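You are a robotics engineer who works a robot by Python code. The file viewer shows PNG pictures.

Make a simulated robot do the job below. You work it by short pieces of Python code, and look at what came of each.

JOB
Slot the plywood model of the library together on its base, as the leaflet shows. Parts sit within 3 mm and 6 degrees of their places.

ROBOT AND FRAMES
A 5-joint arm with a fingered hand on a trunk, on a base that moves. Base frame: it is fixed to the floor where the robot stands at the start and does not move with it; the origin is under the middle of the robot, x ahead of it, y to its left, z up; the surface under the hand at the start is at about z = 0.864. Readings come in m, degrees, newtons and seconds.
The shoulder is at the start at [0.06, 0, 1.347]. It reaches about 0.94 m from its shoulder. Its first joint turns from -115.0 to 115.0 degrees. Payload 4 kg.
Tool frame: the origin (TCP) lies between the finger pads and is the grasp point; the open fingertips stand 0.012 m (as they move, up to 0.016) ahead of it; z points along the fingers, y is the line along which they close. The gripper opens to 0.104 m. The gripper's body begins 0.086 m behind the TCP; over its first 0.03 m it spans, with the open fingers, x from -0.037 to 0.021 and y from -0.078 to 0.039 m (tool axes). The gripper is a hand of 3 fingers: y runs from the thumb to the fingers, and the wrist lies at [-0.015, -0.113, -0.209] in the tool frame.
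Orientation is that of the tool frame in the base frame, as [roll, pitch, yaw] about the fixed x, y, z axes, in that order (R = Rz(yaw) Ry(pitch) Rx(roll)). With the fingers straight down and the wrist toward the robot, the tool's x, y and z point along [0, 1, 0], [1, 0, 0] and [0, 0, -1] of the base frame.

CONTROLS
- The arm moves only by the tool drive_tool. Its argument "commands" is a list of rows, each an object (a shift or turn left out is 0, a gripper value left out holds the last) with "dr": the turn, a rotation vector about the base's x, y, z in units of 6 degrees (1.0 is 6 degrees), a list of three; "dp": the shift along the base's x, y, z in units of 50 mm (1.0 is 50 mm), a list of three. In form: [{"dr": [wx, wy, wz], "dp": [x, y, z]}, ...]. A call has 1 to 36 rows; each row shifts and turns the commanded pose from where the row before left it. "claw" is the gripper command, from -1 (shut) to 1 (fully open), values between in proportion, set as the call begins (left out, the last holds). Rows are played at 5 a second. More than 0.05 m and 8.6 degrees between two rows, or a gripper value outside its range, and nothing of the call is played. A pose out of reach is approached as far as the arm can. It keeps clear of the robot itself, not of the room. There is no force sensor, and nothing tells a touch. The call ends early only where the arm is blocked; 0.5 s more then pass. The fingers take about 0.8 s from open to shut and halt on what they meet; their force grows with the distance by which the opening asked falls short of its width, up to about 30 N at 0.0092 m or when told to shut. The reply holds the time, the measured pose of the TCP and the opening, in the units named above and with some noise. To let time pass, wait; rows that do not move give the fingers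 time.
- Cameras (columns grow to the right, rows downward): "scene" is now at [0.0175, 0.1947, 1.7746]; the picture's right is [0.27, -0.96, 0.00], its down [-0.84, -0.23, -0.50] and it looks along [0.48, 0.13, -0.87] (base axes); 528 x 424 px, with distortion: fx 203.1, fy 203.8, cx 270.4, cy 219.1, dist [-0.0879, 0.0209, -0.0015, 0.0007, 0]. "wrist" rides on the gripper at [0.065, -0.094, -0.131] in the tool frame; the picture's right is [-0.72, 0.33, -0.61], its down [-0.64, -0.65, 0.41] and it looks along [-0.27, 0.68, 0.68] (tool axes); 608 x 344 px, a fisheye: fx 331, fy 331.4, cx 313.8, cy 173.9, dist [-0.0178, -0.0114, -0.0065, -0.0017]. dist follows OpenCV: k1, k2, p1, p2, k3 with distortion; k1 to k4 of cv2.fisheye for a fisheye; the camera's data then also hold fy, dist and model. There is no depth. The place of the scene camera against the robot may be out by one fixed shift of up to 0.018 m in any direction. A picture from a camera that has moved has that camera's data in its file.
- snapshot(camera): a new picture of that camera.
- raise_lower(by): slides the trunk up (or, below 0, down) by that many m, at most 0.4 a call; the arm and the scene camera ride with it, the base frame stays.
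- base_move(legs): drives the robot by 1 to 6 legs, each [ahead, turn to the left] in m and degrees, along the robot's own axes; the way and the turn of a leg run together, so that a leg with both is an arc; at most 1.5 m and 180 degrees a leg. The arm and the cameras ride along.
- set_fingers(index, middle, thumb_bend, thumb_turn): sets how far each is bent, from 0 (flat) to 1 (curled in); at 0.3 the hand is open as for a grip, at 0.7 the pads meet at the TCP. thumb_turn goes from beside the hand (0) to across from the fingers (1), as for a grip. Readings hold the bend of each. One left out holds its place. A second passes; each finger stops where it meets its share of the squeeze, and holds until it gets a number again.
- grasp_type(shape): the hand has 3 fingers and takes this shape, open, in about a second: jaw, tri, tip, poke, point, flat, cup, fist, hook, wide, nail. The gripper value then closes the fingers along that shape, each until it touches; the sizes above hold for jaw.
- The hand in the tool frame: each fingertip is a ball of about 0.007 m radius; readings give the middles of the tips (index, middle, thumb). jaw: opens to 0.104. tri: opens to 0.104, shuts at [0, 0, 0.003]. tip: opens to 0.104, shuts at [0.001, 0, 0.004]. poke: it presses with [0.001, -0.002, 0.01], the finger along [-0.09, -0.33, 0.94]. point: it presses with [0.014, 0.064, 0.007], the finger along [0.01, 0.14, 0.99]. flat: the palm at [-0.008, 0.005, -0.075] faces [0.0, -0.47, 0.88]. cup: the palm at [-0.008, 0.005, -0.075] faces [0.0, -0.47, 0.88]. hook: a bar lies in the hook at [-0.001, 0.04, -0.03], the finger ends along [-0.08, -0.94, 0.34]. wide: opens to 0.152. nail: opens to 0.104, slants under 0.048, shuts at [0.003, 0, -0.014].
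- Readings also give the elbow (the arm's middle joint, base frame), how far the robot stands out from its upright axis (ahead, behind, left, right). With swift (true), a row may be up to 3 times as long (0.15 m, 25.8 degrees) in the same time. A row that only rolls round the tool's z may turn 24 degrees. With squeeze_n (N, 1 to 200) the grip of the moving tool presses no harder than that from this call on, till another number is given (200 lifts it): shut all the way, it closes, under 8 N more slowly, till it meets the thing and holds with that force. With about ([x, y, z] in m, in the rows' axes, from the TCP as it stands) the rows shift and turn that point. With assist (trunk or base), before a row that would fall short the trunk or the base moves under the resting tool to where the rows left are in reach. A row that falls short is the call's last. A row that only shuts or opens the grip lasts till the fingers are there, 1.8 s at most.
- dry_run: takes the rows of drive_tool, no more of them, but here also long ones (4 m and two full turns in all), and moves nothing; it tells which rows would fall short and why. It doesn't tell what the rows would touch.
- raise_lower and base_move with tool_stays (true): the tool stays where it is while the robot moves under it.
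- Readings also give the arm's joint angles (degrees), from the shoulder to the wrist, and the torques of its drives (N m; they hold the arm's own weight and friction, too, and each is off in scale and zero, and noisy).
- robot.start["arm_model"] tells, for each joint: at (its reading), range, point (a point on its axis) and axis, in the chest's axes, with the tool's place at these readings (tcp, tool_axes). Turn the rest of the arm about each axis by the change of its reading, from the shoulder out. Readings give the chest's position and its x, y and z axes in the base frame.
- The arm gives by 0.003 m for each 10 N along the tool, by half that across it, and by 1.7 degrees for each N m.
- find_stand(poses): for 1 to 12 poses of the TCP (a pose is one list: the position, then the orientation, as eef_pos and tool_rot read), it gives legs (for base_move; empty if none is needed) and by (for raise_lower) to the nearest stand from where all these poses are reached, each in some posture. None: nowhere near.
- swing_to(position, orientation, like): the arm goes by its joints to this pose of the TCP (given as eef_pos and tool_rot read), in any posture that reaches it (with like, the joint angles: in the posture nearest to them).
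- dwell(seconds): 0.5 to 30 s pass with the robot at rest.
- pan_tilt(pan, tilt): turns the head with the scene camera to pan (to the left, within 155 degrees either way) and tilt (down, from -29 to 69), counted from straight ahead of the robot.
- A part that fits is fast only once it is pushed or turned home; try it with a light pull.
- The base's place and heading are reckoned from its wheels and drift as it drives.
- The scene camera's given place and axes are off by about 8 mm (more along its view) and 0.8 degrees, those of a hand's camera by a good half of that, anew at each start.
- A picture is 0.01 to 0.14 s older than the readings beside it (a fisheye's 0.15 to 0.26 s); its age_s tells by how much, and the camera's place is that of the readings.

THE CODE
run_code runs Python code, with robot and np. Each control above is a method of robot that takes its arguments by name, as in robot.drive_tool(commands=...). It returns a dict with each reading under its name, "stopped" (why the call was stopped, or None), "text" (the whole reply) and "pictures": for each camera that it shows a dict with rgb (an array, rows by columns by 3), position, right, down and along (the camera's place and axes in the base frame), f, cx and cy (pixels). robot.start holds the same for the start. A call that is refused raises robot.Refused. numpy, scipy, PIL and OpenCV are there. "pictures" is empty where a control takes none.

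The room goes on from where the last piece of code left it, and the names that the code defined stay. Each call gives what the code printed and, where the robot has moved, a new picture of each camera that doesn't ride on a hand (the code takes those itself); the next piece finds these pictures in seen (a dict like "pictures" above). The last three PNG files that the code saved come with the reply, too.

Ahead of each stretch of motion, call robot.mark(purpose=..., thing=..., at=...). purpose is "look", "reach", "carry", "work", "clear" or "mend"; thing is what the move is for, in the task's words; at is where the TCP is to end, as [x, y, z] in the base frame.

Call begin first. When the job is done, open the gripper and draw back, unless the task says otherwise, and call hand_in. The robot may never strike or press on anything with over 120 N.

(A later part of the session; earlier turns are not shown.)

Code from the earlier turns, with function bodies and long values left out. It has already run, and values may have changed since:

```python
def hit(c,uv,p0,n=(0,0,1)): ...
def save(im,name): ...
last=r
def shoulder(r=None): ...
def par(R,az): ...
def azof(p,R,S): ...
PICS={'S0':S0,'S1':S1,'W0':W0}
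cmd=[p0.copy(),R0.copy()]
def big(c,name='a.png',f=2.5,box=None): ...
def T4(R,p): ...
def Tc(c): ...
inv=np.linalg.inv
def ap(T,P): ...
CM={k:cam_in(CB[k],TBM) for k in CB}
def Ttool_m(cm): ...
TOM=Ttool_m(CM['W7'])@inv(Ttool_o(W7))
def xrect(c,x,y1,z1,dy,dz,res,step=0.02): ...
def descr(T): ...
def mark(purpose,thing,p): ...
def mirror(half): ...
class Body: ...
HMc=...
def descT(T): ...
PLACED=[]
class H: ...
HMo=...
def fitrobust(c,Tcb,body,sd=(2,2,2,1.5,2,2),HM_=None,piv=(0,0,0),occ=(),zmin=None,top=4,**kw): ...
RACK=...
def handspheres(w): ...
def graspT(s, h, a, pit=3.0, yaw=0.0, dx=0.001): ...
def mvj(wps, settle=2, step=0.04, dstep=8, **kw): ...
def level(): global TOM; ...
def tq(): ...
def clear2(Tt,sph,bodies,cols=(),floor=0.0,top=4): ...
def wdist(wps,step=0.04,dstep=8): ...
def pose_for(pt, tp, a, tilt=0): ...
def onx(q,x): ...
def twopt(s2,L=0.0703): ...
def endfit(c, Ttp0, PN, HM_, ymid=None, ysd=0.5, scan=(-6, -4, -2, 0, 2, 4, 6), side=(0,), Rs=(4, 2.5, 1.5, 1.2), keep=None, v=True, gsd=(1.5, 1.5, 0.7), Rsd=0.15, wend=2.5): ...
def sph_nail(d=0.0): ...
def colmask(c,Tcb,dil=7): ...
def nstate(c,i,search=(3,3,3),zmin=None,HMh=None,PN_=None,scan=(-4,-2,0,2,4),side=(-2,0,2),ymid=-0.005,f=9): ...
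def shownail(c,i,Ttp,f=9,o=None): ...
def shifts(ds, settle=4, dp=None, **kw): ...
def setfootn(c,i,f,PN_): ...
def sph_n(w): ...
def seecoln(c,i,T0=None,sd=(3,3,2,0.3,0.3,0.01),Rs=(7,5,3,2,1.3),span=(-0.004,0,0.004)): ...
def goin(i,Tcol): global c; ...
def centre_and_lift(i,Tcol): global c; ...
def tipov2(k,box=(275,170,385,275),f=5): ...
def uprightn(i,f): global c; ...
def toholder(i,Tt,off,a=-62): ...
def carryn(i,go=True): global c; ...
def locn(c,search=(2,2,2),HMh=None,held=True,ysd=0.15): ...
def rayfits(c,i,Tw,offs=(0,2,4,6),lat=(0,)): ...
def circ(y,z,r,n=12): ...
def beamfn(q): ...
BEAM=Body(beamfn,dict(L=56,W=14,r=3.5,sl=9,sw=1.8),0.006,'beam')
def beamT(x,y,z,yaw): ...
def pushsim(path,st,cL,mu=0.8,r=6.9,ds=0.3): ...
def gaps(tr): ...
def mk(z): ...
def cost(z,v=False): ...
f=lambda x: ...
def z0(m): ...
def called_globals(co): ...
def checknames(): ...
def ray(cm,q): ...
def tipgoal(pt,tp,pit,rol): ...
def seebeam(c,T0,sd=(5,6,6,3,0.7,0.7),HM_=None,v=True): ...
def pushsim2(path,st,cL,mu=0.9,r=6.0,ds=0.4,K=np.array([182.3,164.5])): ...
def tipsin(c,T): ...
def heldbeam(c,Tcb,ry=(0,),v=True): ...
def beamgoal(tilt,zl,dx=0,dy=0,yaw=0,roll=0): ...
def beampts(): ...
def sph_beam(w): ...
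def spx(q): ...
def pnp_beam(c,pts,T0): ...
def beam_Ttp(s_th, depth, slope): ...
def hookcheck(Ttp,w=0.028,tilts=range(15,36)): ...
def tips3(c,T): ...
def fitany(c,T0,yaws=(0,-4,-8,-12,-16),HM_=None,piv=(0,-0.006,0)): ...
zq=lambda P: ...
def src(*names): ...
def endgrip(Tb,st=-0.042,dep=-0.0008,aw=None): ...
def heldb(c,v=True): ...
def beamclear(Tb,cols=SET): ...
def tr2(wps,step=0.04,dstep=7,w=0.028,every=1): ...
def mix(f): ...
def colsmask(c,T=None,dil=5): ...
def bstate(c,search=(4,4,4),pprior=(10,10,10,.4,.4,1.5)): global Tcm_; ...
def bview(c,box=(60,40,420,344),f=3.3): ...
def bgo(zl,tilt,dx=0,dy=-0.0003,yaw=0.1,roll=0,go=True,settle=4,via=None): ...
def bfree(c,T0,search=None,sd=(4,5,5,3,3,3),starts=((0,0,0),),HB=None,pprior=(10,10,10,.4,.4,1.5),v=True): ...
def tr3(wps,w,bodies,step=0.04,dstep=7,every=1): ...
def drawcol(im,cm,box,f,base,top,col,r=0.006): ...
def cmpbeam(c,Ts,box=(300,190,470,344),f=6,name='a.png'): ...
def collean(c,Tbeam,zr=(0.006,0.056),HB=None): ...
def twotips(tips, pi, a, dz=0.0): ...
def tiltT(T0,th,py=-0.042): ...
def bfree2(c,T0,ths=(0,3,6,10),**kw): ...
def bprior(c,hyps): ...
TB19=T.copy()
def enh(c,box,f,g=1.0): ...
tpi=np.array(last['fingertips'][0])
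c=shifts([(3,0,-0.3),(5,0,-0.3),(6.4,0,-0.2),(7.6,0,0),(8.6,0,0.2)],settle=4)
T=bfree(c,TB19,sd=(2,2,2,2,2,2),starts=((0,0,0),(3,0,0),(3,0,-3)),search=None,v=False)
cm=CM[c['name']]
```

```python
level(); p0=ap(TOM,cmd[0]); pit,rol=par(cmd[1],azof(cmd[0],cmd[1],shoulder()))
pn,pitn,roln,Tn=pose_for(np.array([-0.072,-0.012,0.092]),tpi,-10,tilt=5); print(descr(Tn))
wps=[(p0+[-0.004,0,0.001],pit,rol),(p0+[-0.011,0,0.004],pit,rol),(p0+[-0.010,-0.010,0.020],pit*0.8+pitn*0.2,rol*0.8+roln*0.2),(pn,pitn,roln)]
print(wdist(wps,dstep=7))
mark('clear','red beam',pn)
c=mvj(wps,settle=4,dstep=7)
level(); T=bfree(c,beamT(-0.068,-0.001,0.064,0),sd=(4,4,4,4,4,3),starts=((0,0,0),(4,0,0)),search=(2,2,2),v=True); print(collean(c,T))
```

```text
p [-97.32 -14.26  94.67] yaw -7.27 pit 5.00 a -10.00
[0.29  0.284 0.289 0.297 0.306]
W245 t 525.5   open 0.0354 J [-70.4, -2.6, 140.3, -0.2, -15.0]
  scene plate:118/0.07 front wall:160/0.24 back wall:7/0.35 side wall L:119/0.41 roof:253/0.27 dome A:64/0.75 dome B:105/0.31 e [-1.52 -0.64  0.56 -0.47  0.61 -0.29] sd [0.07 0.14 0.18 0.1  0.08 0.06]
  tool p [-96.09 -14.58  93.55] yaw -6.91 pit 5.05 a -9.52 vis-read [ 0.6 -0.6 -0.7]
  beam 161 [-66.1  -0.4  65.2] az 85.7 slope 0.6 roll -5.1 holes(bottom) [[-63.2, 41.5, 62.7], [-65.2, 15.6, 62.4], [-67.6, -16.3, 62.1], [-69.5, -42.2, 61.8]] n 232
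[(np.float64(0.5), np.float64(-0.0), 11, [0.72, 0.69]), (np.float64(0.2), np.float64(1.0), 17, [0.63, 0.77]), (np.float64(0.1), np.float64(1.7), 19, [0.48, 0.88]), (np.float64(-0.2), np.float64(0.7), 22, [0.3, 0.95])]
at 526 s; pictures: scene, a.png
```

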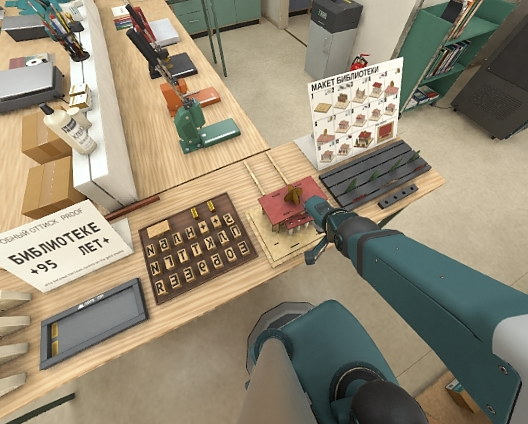

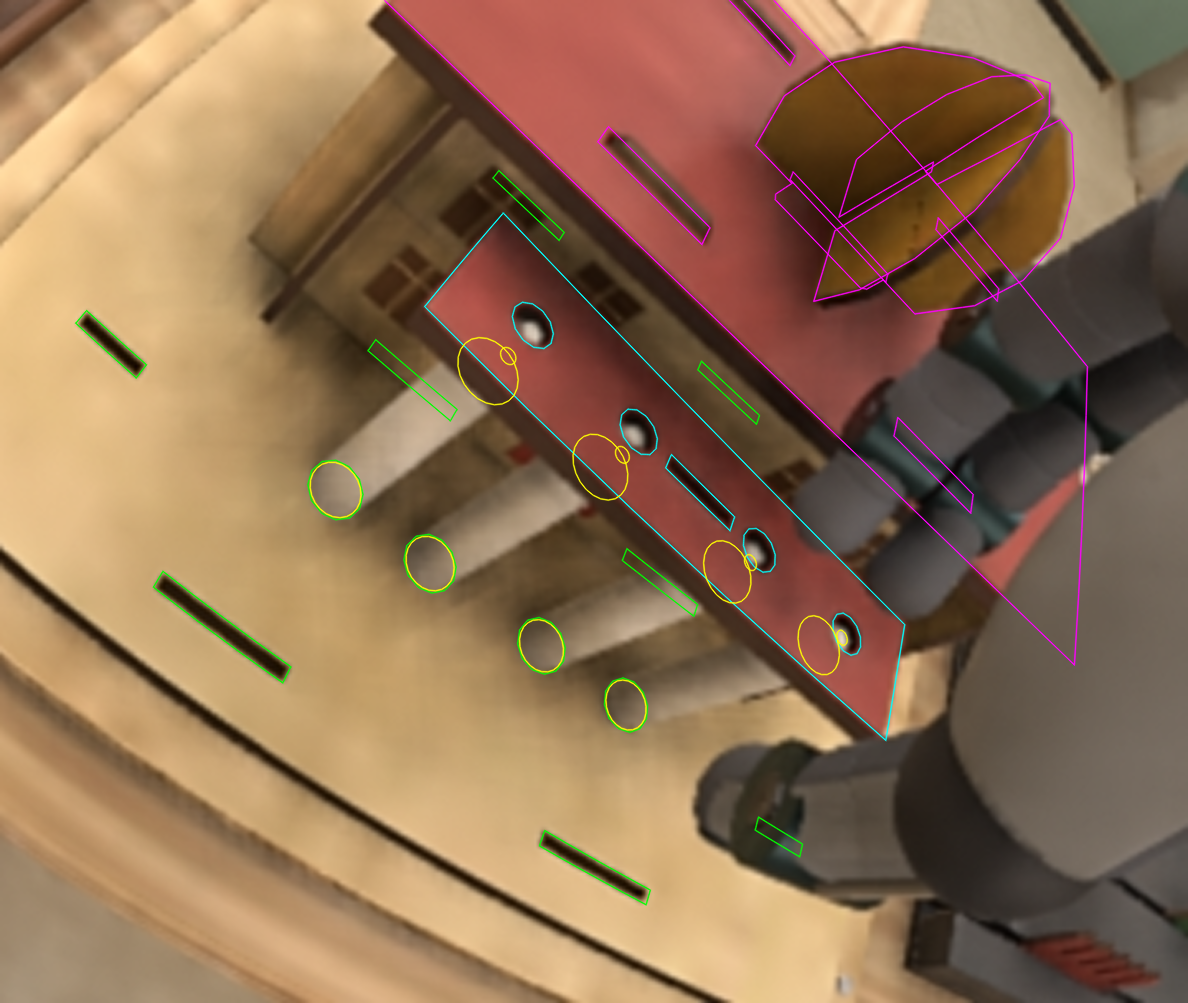

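```python
TB21=T.copy(); level(); p0=ap(TOM,cmd[0]); pit,rol=par(cmd[1],azof(cmd[0],cmd[1],shoulder())); tpi=np.array(last['fingertips'][0])
pn,pitn,roln,Tn=pose_for(np.array([-0.0675,0.029,0.0760]),tpi,-9,tilt=5); print(descr(Tn),clear2(Tn,handspheres(0.036),PLACED,(),top=2),(ap(inv(TB21)@Tn,np.array(last['fingertips']))*1e3).round(1).tolist())
wps=[(pn+[-0.001,-0.006,0.008],pitn,roln),(pn+[0,0,0.003],pitn,roln),(pn+[0,0,0.0005],pitn,roln),(pn+[-0.0005,0,-0.0002],pitn,roln),(pn+[-0.002,0,-0.0008],pitn,roln),(pn+[-0.004,0,-0.0013],pitn,roln),(pn+[-0.0058,0,-0.0017],pitn,roln)]
mark('work','red beam',wps[-1][0])
c=mvj(wps,settle=4,dstep=7); print(tq())
level(); T=bfree(c,beamT(-0.069,-0.001,0.064,0),sd=(3,3,3,3,3,3),starts=((0,0,0),(3,0,0)),search=(2,2,2),v=True); print(collean(c,T)); print(tips3(c,T))
```

```text
p [-92.56  24.72  78.57] yaw -2.87 pit 5.00 a -9.00 [(3.7, 'roof', 'index'), (14.3, 'front wall', 'index')] [[-10.1, 29.3, -4.5], [-13.2, 12.4, -3.7], [-3.3, 21.6, -54.1]]
W246 t 528.0   open 0.0339 J [-75.3, -2.2, 143.5, -4.1, -13.4]
[-0.52 -7.05 -4.76 -0.67  0.09]
  scene plate:127/0.06 front wall:171/0.45 back wall:23/0.74 side wall L:108/0.25 roof:165/0.30 dome A:32/0.17 e [ 0.52 -0.7  -0.87 -0.14  0.44 -0.02] sd [0.08 0.13 0.18 0.09 0.11 0.06]
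  tool p [-97.76  24.68  78.11] yaw -3.19 pit 5.46 a -8.91 vis-read [ 0.9  1.5 -0.8]
  beam 58 [-68.7  -0.5  65.7] az 88.0 slope 0.3 roll -1.9 holes(bottom) [[-67.4, 41.5, 62.9], [-68.3, 15.5, 62.8], [-69.4, -16.5, 62.6], [-70.3, -42.4, 62.4]] n 87
[None, None, (np.float64(-0.6), np.float64(0.7), 18, [0.61, 0.79]), (np.float64(-0.6), np.float64(-0.1), 19, [0.49, 0.87])]
[[-8.4, 28.2, -5.3], [-12.7, 12.2, -5.1], [-5.2, 23.9, -55.4]]
at 528 s; pictures: scene, a.png
```

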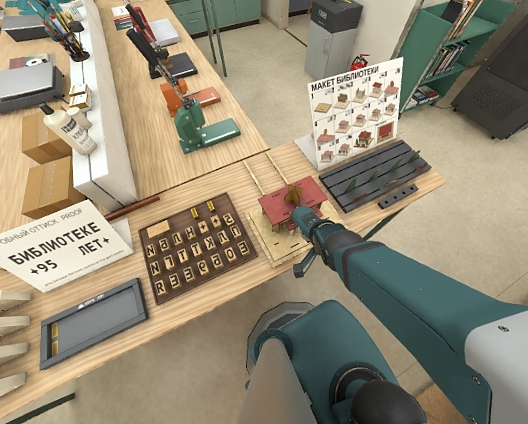

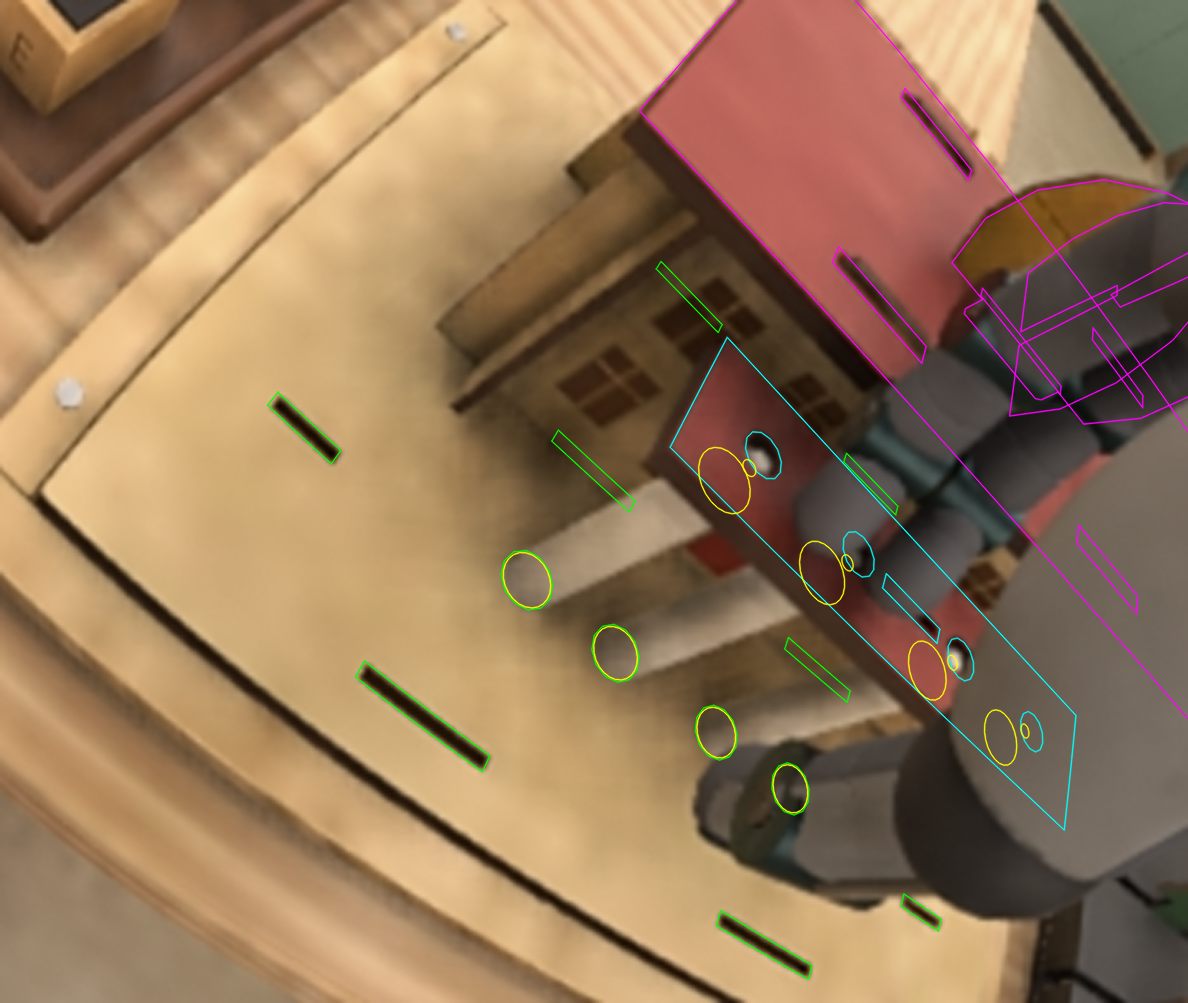

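```python
c=shifts([(-1,0,-0.3),(-1.9,0,-0.7),(-2.4,0,-1.1),(-2.4,0,-1.1)],settle=1); print(tq())
level(); p0=ap(TOM,cmd[0]); pit,rol=par(cmd[1],azof(cmd[0],cmd[1],shoulder()))
pn,pitn,roln,Tn=pose_for(np.array([-0.074,-0.050,0.102]),tpi,-8,tilt=4); print(descr(Tn))
wps=[(p0+[0,0,0.003],pit,rol),(p0+[0,-0.001,0.012],pit,rol),(p0+[0,-0.02,0.024],pit,rol),(pn,pitn,roln)]
mark('clear','red beam',pn)
c=mvj(wps,settle=4,dstep=7)
level(); T=bfree(c,beamT(-0.070,-0.0005,0.0645,0),sd=(3,3,3,3,3,3),starts=((0,0,0),),search=(2,2,2),v=True); print(collean(c,T))
```

```text
W247 t 529.4  tq [-0.56, -6.09, -4.11, -0.43, 0.04]
[-0.56 -6.09 -4.11 -0.43  0.04]
p [-99.38 -49.46 104.91] yaw -13.99 pit 4.00 a -8.00
W248 t 531.5   open 0.035 J [-65.4, -1.9, 137.0, 3.5, -12.0]
  scene plate:124/0.08 front wall:191/0.25 back wall:20/0.24 side wall L:94/0.20 side wall R:5/0.87 roof:358/0.25 dome A:113/0.57 dome B:111/0.23 e [-0.89 -0.04 -0.14 -0.37  0.7  -0.05] sd [0.05 0.1  0.13 0.07 0.06 0.04]
  tool p [-98.   -50.92 103.57] yaw -14.23 pit 4.41 a -7.41 vis-read [-0.3 -0.7  0.6]
  beam 333 [-69.5  -0.5  64.3] az 89.7 slope 0.4 roll -0.2 holes(bottom) [[-69.3, 41.6, 61.6], [-69.4, 15.6, 61.4], [-69.6, -16.4, 61.2], [-69.7, -42.4, 61.0]] n 396
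[(np.float64(0.5), np.float64(-0.4), 9, [0.65, 0.76]), (np.float64(-0.0), np.float64(-0.7), 10, [0.52, 0.85]), (np.float64(-0.2), np.float64(-0.6), 12, [0.3, 0.95]), (np.float64(-0.6), np.float64(-1.3), 14, [0.06, 1.0])]
at 531 s; pictures: scene, a.png
```

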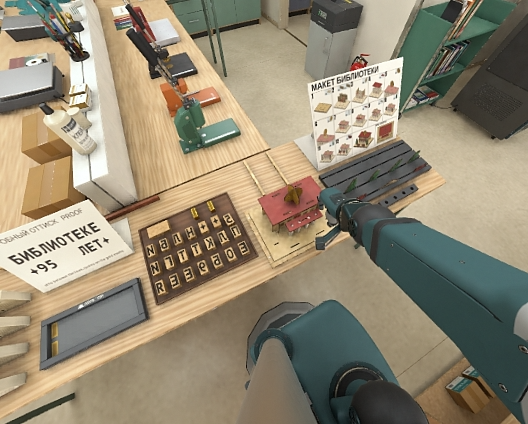

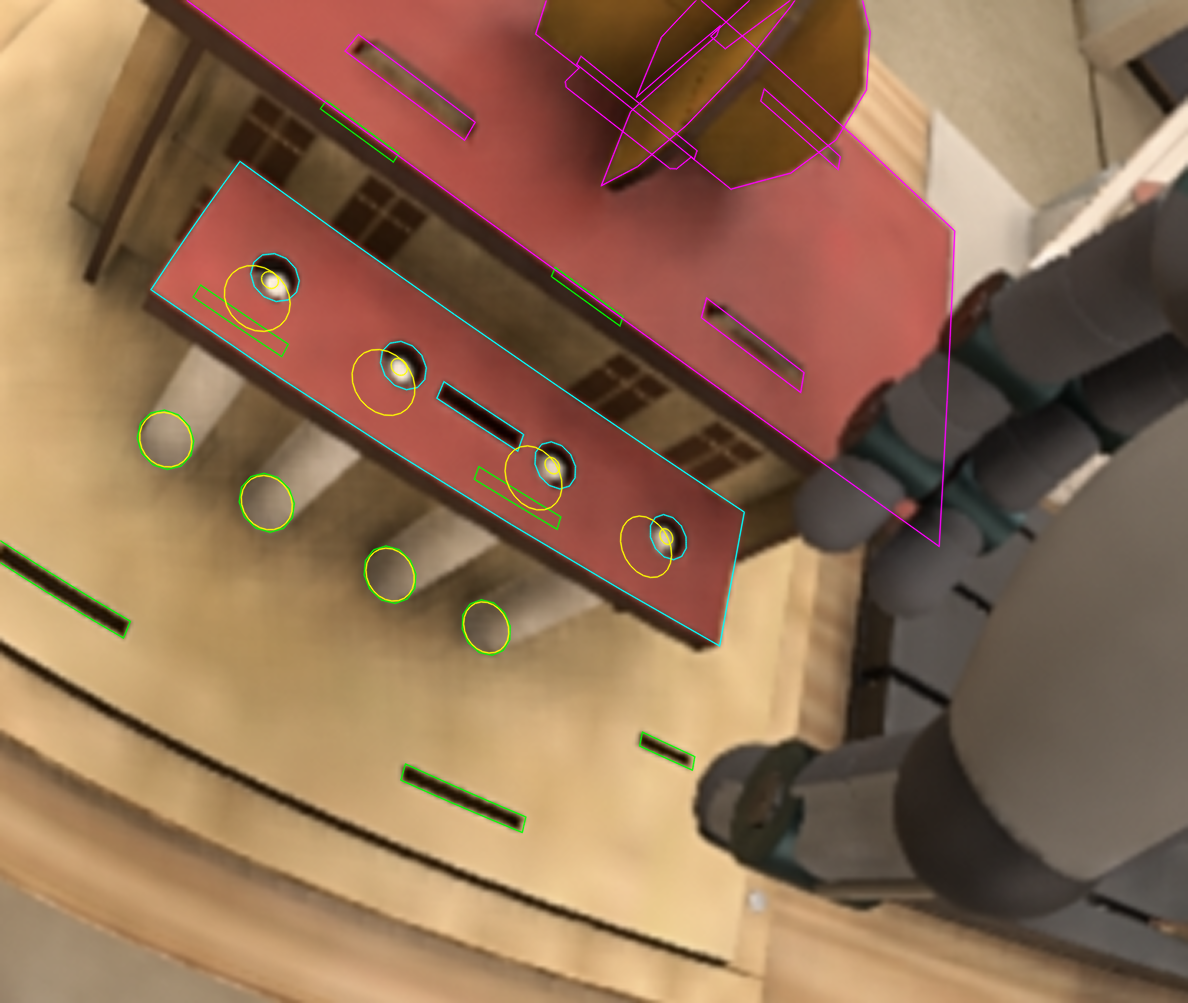

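```python
TBEAM=T.copy(); H.body=None
if not any(b is BEAM for b,_ in PLACED): PLACED.append((BEAM,TBEAM))
for k in ('W248','W245','W224','W220'):
    cc=PICS[k]; Tm=Tc(CM[k])
    for i,(b,Tp) in enumerate(PLACED):
        if b.name.startswith('dome'):
            oc=[(b2,inv(T2)@Tp) for j,(b2,T2) in enumerate(PLACED) if j!=i and b2 is not BEAM]
            Tb,o,cov=fitrobust(cc,inv(Tp)@Tm,b,sd=(1,1,0.5,2,2,4),HM_=HMo|HMc,occ=oc,verbose=False); print(k,b.name,descT(Tm@inv(Tb)),len(o['r']),'| stored',descT(Tp))
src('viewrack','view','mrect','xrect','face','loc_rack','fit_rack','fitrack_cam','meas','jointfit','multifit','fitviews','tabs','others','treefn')
print(RACK.keys() if isinstance(RACK,dict) else RACK)
```

```text
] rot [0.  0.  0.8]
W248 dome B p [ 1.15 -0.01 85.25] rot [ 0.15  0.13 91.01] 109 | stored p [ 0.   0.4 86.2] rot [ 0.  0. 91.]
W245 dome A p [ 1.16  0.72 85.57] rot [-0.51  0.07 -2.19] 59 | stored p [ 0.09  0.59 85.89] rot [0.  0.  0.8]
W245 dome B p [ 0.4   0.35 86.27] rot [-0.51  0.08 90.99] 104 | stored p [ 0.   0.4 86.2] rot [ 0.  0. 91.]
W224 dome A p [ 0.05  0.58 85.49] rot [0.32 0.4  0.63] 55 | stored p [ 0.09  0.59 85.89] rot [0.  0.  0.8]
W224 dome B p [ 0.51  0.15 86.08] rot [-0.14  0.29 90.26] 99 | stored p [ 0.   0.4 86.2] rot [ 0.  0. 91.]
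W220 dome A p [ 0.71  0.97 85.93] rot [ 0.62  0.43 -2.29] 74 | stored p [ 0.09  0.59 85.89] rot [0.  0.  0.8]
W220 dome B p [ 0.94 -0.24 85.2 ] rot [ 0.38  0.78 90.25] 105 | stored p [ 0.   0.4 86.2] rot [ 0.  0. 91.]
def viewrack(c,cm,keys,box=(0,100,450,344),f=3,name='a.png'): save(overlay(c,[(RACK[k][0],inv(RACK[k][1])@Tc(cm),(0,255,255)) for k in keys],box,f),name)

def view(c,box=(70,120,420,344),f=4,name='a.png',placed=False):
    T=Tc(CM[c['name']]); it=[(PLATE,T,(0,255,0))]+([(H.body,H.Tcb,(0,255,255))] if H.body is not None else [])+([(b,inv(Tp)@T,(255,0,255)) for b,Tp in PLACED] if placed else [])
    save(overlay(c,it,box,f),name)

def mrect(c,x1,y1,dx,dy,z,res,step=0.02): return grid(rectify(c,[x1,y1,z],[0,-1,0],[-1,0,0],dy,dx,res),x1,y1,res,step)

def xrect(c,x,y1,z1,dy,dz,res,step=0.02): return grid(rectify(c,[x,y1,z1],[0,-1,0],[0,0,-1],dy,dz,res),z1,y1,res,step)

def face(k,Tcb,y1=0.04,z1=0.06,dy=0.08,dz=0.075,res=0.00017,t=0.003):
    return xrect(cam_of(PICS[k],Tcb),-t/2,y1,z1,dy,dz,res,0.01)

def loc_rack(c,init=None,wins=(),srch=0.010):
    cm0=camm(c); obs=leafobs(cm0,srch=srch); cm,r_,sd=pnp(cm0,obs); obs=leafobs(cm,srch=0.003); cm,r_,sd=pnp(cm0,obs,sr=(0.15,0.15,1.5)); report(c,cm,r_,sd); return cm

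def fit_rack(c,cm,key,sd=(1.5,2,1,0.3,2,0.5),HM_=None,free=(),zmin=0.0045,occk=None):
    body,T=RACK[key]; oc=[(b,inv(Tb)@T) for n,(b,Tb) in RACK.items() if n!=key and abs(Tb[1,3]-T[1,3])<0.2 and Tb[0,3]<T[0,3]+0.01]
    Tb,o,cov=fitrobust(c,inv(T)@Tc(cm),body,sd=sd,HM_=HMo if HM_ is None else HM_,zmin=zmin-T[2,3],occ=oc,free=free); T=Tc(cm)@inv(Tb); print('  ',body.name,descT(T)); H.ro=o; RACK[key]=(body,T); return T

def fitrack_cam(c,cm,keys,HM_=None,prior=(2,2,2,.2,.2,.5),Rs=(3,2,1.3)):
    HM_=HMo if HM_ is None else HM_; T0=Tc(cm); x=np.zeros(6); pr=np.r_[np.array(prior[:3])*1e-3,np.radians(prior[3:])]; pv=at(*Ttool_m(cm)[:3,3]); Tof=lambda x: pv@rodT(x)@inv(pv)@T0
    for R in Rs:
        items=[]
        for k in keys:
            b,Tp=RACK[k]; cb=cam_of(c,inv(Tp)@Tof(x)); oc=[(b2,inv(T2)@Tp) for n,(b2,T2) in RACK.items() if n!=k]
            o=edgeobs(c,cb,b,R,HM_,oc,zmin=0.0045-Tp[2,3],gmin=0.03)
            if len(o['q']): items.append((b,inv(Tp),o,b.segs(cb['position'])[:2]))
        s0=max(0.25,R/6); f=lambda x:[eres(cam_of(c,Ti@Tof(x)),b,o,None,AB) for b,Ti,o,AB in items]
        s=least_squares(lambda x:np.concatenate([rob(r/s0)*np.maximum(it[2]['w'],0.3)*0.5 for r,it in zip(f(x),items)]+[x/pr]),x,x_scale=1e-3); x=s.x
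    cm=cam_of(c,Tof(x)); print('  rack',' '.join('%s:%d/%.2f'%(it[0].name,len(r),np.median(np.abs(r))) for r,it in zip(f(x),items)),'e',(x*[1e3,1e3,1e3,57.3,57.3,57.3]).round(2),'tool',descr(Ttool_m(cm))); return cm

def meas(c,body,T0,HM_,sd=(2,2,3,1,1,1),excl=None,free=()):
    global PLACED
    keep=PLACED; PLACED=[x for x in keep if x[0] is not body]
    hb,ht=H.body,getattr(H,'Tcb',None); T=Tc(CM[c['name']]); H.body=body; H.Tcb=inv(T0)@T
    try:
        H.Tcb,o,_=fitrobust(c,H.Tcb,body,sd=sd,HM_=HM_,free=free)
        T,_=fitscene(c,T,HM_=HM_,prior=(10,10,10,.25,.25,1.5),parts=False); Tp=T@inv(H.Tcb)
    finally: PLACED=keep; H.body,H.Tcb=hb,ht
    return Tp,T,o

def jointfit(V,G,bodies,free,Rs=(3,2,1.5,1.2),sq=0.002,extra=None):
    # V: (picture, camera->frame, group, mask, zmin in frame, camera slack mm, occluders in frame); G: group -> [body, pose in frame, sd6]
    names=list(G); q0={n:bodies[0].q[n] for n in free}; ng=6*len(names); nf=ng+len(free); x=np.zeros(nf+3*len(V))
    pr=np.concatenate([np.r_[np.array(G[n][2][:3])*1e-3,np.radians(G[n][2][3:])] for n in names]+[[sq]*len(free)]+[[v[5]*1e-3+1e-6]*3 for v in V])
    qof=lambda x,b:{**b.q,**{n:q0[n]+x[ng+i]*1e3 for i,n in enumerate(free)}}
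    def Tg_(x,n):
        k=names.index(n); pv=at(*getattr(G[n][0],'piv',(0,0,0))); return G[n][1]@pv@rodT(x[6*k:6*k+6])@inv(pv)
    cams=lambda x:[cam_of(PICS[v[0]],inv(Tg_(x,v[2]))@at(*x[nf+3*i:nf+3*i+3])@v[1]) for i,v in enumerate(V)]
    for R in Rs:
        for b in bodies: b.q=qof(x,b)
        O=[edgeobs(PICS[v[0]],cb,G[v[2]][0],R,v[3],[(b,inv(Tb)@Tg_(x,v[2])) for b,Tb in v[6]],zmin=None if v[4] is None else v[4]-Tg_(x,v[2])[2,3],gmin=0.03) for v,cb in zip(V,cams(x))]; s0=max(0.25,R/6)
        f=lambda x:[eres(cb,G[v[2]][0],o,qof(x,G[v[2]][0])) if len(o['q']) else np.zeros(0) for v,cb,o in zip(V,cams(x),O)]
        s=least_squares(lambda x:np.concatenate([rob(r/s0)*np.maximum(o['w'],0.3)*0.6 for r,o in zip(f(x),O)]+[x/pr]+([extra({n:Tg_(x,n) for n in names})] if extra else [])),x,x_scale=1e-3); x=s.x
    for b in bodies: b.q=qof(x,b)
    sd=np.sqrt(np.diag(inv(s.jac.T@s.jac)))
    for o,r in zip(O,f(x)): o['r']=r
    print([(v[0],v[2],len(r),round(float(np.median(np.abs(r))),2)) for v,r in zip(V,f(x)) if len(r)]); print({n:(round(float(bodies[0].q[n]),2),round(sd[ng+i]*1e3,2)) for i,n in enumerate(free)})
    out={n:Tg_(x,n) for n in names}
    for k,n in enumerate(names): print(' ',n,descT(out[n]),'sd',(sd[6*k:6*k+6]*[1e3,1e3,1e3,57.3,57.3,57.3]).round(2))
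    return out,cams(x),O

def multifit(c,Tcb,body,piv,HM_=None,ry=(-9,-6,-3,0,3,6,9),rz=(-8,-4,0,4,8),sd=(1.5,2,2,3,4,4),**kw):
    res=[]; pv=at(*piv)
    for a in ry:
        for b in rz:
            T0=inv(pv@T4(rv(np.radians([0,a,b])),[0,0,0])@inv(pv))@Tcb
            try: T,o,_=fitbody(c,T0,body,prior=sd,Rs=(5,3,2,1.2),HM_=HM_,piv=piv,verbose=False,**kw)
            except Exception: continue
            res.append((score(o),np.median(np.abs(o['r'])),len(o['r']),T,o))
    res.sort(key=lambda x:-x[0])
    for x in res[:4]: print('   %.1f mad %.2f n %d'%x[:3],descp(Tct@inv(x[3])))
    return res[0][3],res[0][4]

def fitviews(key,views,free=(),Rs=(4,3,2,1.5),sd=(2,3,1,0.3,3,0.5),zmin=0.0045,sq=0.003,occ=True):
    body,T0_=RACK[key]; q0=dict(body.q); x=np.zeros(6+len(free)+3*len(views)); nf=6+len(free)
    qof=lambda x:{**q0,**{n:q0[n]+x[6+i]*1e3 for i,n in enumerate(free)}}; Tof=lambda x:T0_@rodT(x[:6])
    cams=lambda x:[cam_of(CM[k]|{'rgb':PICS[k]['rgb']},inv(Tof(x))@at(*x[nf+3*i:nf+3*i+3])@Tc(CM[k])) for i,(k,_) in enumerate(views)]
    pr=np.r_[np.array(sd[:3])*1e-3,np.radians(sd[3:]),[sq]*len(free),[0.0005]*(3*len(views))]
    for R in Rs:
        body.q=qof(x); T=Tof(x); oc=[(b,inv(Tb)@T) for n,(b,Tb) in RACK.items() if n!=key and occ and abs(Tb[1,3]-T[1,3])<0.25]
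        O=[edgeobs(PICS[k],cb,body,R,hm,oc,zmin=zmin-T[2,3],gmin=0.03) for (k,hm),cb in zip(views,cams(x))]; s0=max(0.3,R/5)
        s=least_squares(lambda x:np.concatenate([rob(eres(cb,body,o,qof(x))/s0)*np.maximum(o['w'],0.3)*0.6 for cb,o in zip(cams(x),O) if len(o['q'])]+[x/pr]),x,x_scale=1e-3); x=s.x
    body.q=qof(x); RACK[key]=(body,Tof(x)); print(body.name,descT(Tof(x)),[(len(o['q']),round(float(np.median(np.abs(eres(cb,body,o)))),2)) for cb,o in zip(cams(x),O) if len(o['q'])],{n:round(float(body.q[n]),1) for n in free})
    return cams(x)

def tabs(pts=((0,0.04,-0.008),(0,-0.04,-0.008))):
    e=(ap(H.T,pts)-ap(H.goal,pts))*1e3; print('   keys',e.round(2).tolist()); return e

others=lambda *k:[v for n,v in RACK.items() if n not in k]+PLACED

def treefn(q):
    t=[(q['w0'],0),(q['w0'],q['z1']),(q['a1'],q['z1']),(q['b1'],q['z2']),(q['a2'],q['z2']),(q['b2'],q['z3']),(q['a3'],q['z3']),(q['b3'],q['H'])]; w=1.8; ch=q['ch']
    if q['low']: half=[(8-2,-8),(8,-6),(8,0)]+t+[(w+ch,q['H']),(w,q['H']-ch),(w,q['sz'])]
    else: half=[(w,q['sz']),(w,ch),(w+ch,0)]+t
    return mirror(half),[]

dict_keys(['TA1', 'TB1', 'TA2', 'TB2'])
at 531 s; pictures: none, as the robot has not moved
```

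```python
for k in sorted(CM,key=lambda s:int(s[1:]) if s[1:].isdigit() else -1):
    p=CM[k]['position']
    if p[1]<-0.12: print(k,(p*1e3).round().tolist(),descr(Ttool_m(CM[k])))
```

```text
W0 [-170.0, -180.0, 218.0] p [-101.76 -313.97  150.81] yaw -40.90 pit 28.73 a 2.53
W1 [-34.0, -148.0, 263.0] p [  83.19 -259.72  230.98] yaw -21.41 pit 42.06 a 0.25
W6 [-110.0, -372.0, 280.0] p [ -51.85 -464.17  155.46] yaw -23.58 pit -0.18 a 0.19
W7 [-48.0, -200.0, 261.0] p [  43.62 -259.87  137.35] yaw 1.35 pit -0.16 a 0.00
W8 [-18.0, -215.0, 228.0] p [  67.54 -277.69  101.81] yaw -0.30 pit -1.97 a -0.19
W9 [-19.0, -215.0, 229.0] p [  67.34 -278.6   102.7 ] yaw -0.32 pit -1.84 a -0.25
W10 [-18.0, -215.0, 229.0] p [  67.55 -278.53  102.46] yaw -0.31 pit -1.83 a -0.23
W11 [-18.0, -215.0, 229.0] p [  67.59 -278.5   102.43] yaw -0.32 pit -1.81 a -0.24
W12 [-19.0, -217.0, 180.0] p [  67.39 -279.5    53.48] yaw 0.08 pit -2.00 a -0.38
W13 [-18.0, -216.0, 180.0] p [  67.45 -279.39   53.71] yaw -0.06 pit -2.03 a -0.48
W14 [-32.0, -216.0, 278.0] p [  56.87 -279.27  154.07] yaw -0.09 pit -0.44 a -0.38
W27 [-86.0, -450.0, 252.0] p [  11.6  -508.72  132.72] yaw 3.21 pit 1.93 a -0.73
W28 [-26.0, -438.0, 224.0] p [  67.48 -495.37  100.71] yaw 2.61 pit 0.39 a 0.39
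W31 [-52.0, -438.0, 283.0] p [  47.46 -493.26  163.18] yaw 2.73 pit 2.79 a 0.88
W44 [-72.0, -120.0, 119.0] p [  21.6  -244.05   62.16] yaw -0.04 pit 3.30 a -36.46
W48 [-263.0, -237.0, 239.0] p [-146.35 -134.94  182.22] yaw 94.17 pit 3.08 a -36.73
W59 [-144.0, -385.0, 231.0] p [ -44.35 -505.39  176.74] yaw 1.69 pit 5.82 a -35.84
W60 [-75.0, -433.0, 162.0] p [  19.87 -553.28   99.96] yaw 0.25 pit 3.41 a -33.88
W61 [-76.0, -432.0, 125.0] p [  20.07 -552.4    65.33] yaw 0.77 pit 4.02 a -34.92
W66 [-117.0, -212.0, 244.0] p [-16.84 -93.59 187.25] yaw 101.76 pit 5.20 a -35.27
W68 [-107.0, -177.0, 214.0] p [  9.43 -71.16 163.24] yaw 92.75 pit 9.44 a -34.47
W69 [-108.0, -179.0, 206.0] p [  8.29 -72.58 155.  ] yaw 93.26 pit 9.14 a -34.95
W70 [-108.0, -179.0, 151.0] p [  7.67 -72.68  99.98] yaw 93.24 pit 9.10 a -34.99
W71 [-109.0, -179.0, 121.0] p [  7.74 -72.65  70.76] yaw 93.25 pit 9.19 a -35.27
W72 [-127.0, -217.0, 202.0] p [ -10.3  -111.06  151.85] yaw 93.13 pit 8.92 a -35.21
W99 [-97.0, -276.0, 297.0] p [  -7.05 -338.73  173.72] yaw -0.44 pit 0.17 a 0.28
W100 [-71.0, -279.0, 193.0] p [  21.96 -341.73   71.5 ] yaw -0.50 pit 1.52 a -0.04
W101 [-71.0, -278.0, 165.0] p [  22.47 -341.48   43.94] yaw -0.49 pit 1.53 a -0.05
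W102 [-71.0, -278.0, 165.0] p [  22.41 -341.47   43.89] yaw -0.48 pit 1.50 a -0.06
W111 [-76.0, -285.0, 142.0] p [  19.43 -405.74   81.39] yaw 0.89 pit 2.69 a -35.15
W112 [-70.0, -294.0, 96.0] p [  20.3  -415.5    30.68] yaw -0.82 pit 1.86 a -33.69
W113 [-70.0, -293.0, 97.0] p [  21.01 -414.28   31.68] yaw -0.74 pit 1.87 a -33.73
W115 [-267.0, -388.0, 253.0] p [-154.73 -283.8   189.39] yaw 95.27 pit 2.54 a -34.14
W121 [-173.0, -134.0, 255.0] p [-62.42 -34.67 183.19] yaw 89.21 pit 7.79 a -25.44
W128 [-269.0, -252.0, 138.0] p [-128.35 -321.27   87.41] yaw 28.72 pit -0.07 a -41.79
W129 [-264.0, -251.0, 110.0] p [-122.52 -320.39   59.73] yaw 28.79 pit -0.12 a -42.03
W130 [-264.0, -251.0, 110.0] p [-122.58 -320.32   59.76] yaw 28.79 pit -0.10 a -42.03
W141 [-259.0, -284.0, 134.0] p [-125.05 -366.18   82.78] yaw 23.63 pit -0.49 a -41.83
W142 [-260.0, -284.0, 107.0] p [-125.99 -366.7    56.28] yaw 23.19 pit 0.10 a -41.92
W143 [-260.0, -284.0, 107.0] p [-125.99 -366.53   56.37] yaw 23.20 pit 0.10 a -41.92
W145 [-284.0, -190.0, 138.0] p [-129.16 -231.99   99.4 ] yaw 39.19 pit 4.67 a -43.93
W172 [-233.0, -288.0, 68.0] p [-121.35 -409.61   55.27] yaw 9.40 pit -0.17 a -58.13
W173 [-231.0, -301.0, 59.0] p [-122.29 -424.95   45.08] yaw 7.92 pit 0.08 a -57.61
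W174 [-232.0, -302.0, 59.0] p [-124.11 -425.9    45.43] yaw 7.73 pit 0.03 a -57.67
W182 [-234.0, -325.0, 59.0] p [-127.05 -451.21   55.9 ] yaw 7.34 pit -0.23 a -62.22
W183 [-225.0, -341.0, 52.0] p [-120.13 -468.24   48.26] yaw 6.42 pit -0.01 a -61.82
at 531 s; pictures: none, as the robot has not moved
```

```python
ims=[]
for k in ('W172','W173','W183','W128'):
    cm=CM[k]|{'rgb':PICS[k]['rgb']}; ims.append(xrect(cm,-0.0705,-0.325,0.05,0.135,0.055,0.00019,0.01))
save(np.vstack([np.hstack(ims[:2]),np.hstack(ims[2:])]),'a.png')
ims=[]
for k in ('W145','W128','W44','W0'):
    cm=CM[k]|{'rgb':PICS[k]['rgb']}; ims.append(xrect(cm,-0.0705,-0.19,0.05,0.10,0.06,0.00015,0.01))
save(np.vstack([np.hstack(ims[:2]),np.hstack(ims[2:])]),'b.png')
big(PICS['W172'],'c.png',2.2)
```

```text
at 531 s; pictures: a.png, b.png, c.png
```

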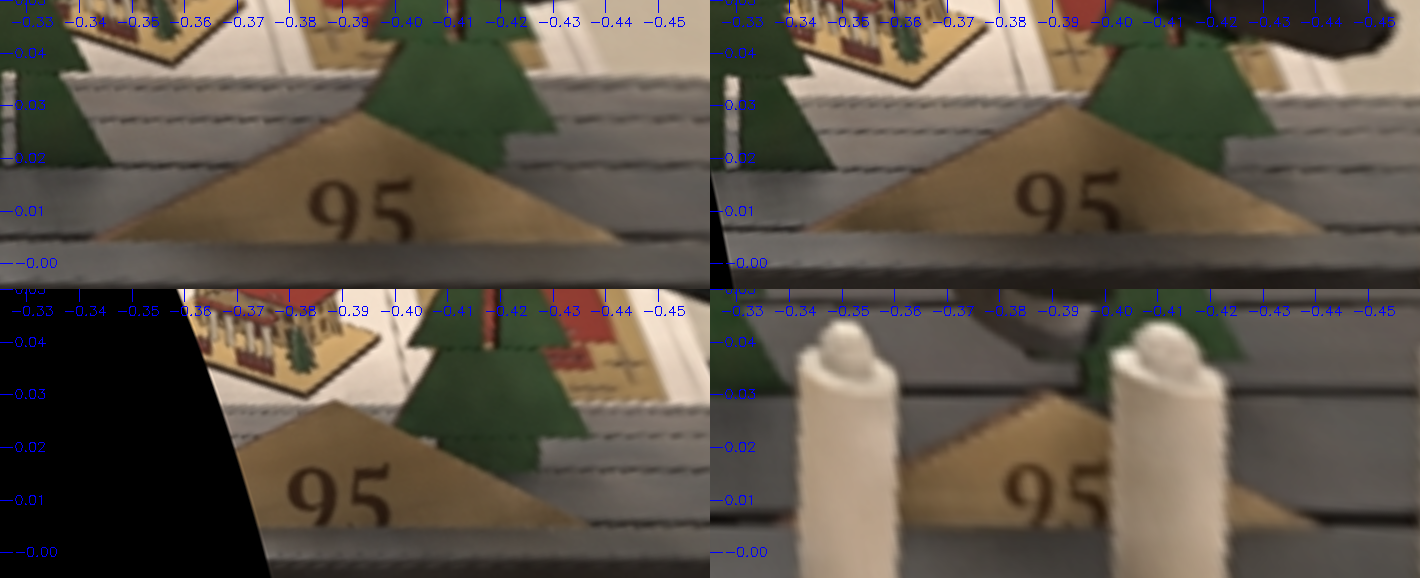

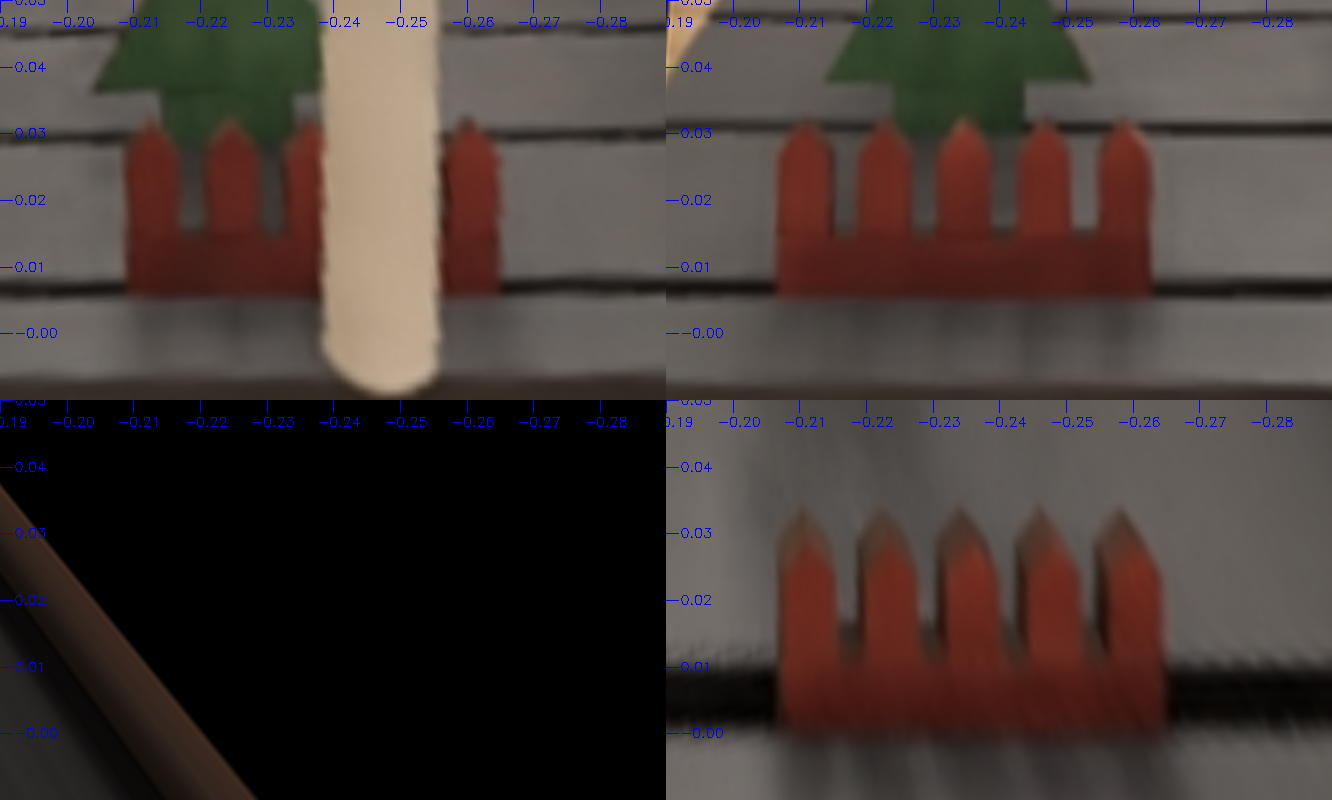

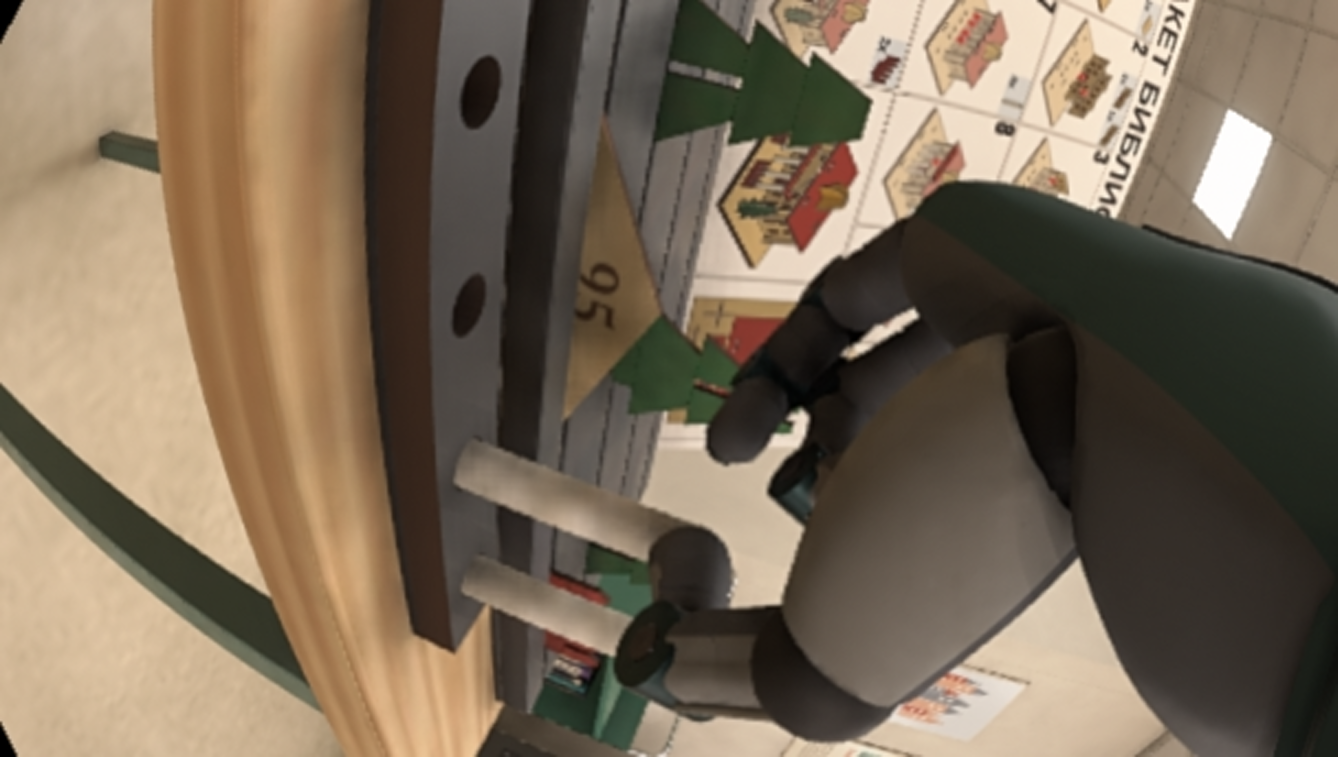

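```python
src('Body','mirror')
def pedfn(q):
    half=[(8-1.5,-q['tl']),(8,-q['tl']+1.5),(8,0),(q['W'],0),(q['W'],q['e']),(0.05,q['H'])]
    return mirror(half),[]
PED=Body(pedfn,dict(W=56.,e=1.0,H=29.,tl=6.),0.003,'pediment')
db=[x for x in PLACED if x[0].name=='dome B'][0]; o=db[0].geo()[0]; print((ap(db[1],np.c_[np.zeros(len(o)),o])*1e3).round(1)[:,[0,2]].tolist())
Tgp=T4(np.eye(3),[-0.0695,-0.0005,0.0673])
for h in (0.019,0.022):
  for pit in (0,3,6):
    for s_,a in ((0.0025,0),(0.0025,-8),(0.0025,8),(0.008,-10)):
        Tt=Tgp@graspT(s_,h+0.0035,a,pit,dx=0.0005); print(h,pit,s_,a,clear2(Tt,handspheres(0.0),PLACED,(),top=3),clear2(Tt,handspheres(0.010),PLACED,(),top=2))
```

```text
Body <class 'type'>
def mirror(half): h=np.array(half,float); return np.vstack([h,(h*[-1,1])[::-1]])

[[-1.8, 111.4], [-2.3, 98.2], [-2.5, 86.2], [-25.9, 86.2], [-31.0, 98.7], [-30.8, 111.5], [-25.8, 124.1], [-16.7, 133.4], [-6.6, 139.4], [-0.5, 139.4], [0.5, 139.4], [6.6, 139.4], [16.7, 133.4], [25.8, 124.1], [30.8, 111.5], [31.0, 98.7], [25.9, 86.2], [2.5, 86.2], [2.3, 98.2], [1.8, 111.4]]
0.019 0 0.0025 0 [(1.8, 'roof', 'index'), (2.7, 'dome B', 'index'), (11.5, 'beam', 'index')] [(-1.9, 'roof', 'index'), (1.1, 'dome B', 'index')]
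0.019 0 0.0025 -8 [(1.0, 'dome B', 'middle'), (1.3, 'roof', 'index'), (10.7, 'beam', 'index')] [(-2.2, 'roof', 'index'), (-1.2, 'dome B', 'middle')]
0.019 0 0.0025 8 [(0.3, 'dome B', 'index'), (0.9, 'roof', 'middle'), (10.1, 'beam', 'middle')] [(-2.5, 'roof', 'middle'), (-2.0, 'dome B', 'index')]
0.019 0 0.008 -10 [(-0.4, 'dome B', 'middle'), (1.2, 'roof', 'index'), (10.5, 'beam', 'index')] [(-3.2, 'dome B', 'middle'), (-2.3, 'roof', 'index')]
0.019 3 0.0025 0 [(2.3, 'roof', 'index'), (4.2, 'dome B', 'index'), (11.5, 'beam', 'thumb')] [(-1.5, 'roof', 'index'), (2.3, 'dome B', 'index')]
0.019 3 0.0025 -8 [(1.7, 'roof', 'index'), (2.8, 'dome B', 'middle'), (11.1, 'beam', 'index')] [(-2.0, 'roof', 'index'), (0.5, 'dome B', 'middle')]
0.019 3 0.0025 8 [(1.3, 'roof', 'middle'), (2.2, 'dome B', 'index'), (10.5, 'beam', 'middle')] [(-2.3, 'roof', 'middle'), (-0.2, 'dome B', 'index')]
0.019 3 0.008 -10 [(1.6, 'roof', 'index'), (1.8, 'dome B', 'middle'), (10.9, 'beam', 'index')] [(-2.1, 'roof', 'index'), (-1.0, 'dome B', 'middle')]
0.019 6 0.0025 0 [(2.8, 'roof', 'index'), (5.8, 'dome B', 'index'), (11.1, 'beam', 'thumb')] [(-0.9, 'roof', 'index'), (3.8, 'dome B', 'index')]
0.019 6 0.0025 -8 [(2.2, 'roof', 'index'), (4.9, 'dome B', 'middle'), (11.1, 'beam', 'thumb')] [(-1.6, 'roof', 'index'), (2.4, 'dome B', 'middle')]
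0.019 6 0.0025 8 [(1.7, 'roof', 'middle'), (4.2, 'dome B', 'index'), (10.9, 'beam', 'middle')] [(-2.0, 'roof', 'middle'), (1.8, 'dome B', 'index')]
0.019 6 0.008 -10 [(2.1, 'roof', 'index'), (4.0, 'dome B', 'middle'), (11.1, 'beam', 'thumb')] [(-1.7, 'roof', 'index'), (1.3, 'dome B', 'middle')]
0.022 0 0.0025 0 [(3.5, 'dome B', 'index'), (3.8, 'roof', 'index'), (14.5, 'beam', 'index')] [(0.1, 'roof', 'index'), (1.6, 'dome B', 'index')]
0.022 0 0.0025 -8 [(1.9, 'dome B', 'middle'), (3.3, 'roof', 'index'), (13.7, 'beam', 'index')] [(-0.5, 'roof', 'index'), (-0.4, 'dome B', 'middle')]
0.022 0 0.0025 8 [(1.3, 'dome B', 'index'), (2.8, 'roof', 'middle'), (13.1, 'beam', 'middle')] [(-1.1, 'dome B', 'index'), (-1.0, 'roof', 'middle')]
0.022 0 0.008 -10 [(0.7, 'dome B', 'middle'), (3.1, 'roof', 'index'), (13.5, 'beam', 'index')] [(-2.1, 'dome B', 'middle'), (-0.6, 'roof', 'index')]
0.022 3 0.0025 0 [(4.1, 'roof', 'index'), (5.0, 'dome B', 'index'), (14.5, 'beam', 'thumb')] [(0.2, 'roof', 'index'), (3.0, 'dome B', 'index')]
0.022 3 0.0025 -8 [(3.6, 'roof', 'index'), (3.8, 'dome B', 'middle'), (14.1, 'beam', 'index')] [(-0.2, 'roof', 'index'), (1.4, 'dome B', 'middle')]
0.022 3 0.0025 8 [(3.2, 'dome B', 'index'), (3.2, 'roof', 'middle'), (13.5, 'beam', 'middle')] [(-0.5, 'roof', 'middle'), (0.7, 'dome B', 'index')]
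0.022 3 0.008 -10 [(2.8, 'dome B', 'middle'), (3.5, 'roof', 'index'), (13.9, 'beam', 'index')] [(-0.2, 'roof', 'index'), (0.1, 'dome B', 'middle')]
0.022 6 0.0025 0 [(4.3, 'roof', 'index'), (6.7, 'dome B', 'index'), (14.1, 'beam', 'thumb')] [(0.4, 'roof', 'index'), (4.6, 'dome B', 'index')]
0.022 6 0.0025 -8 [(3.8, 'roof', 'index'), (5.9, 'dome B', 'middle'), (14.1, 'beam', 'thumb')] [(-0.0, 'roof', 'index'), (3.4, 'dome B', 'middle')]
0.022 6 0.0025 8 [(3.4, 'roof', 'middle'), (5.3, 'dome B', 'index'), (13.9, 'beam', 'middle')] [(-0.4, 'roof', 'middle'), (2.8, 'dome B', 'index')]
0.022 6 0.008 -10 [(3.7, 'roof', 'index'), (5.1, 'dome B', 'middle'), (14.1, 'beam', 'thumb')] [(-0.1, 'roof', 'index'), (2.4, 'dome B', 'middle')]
at 531 s; pictures: none, as the robot has not moved
```

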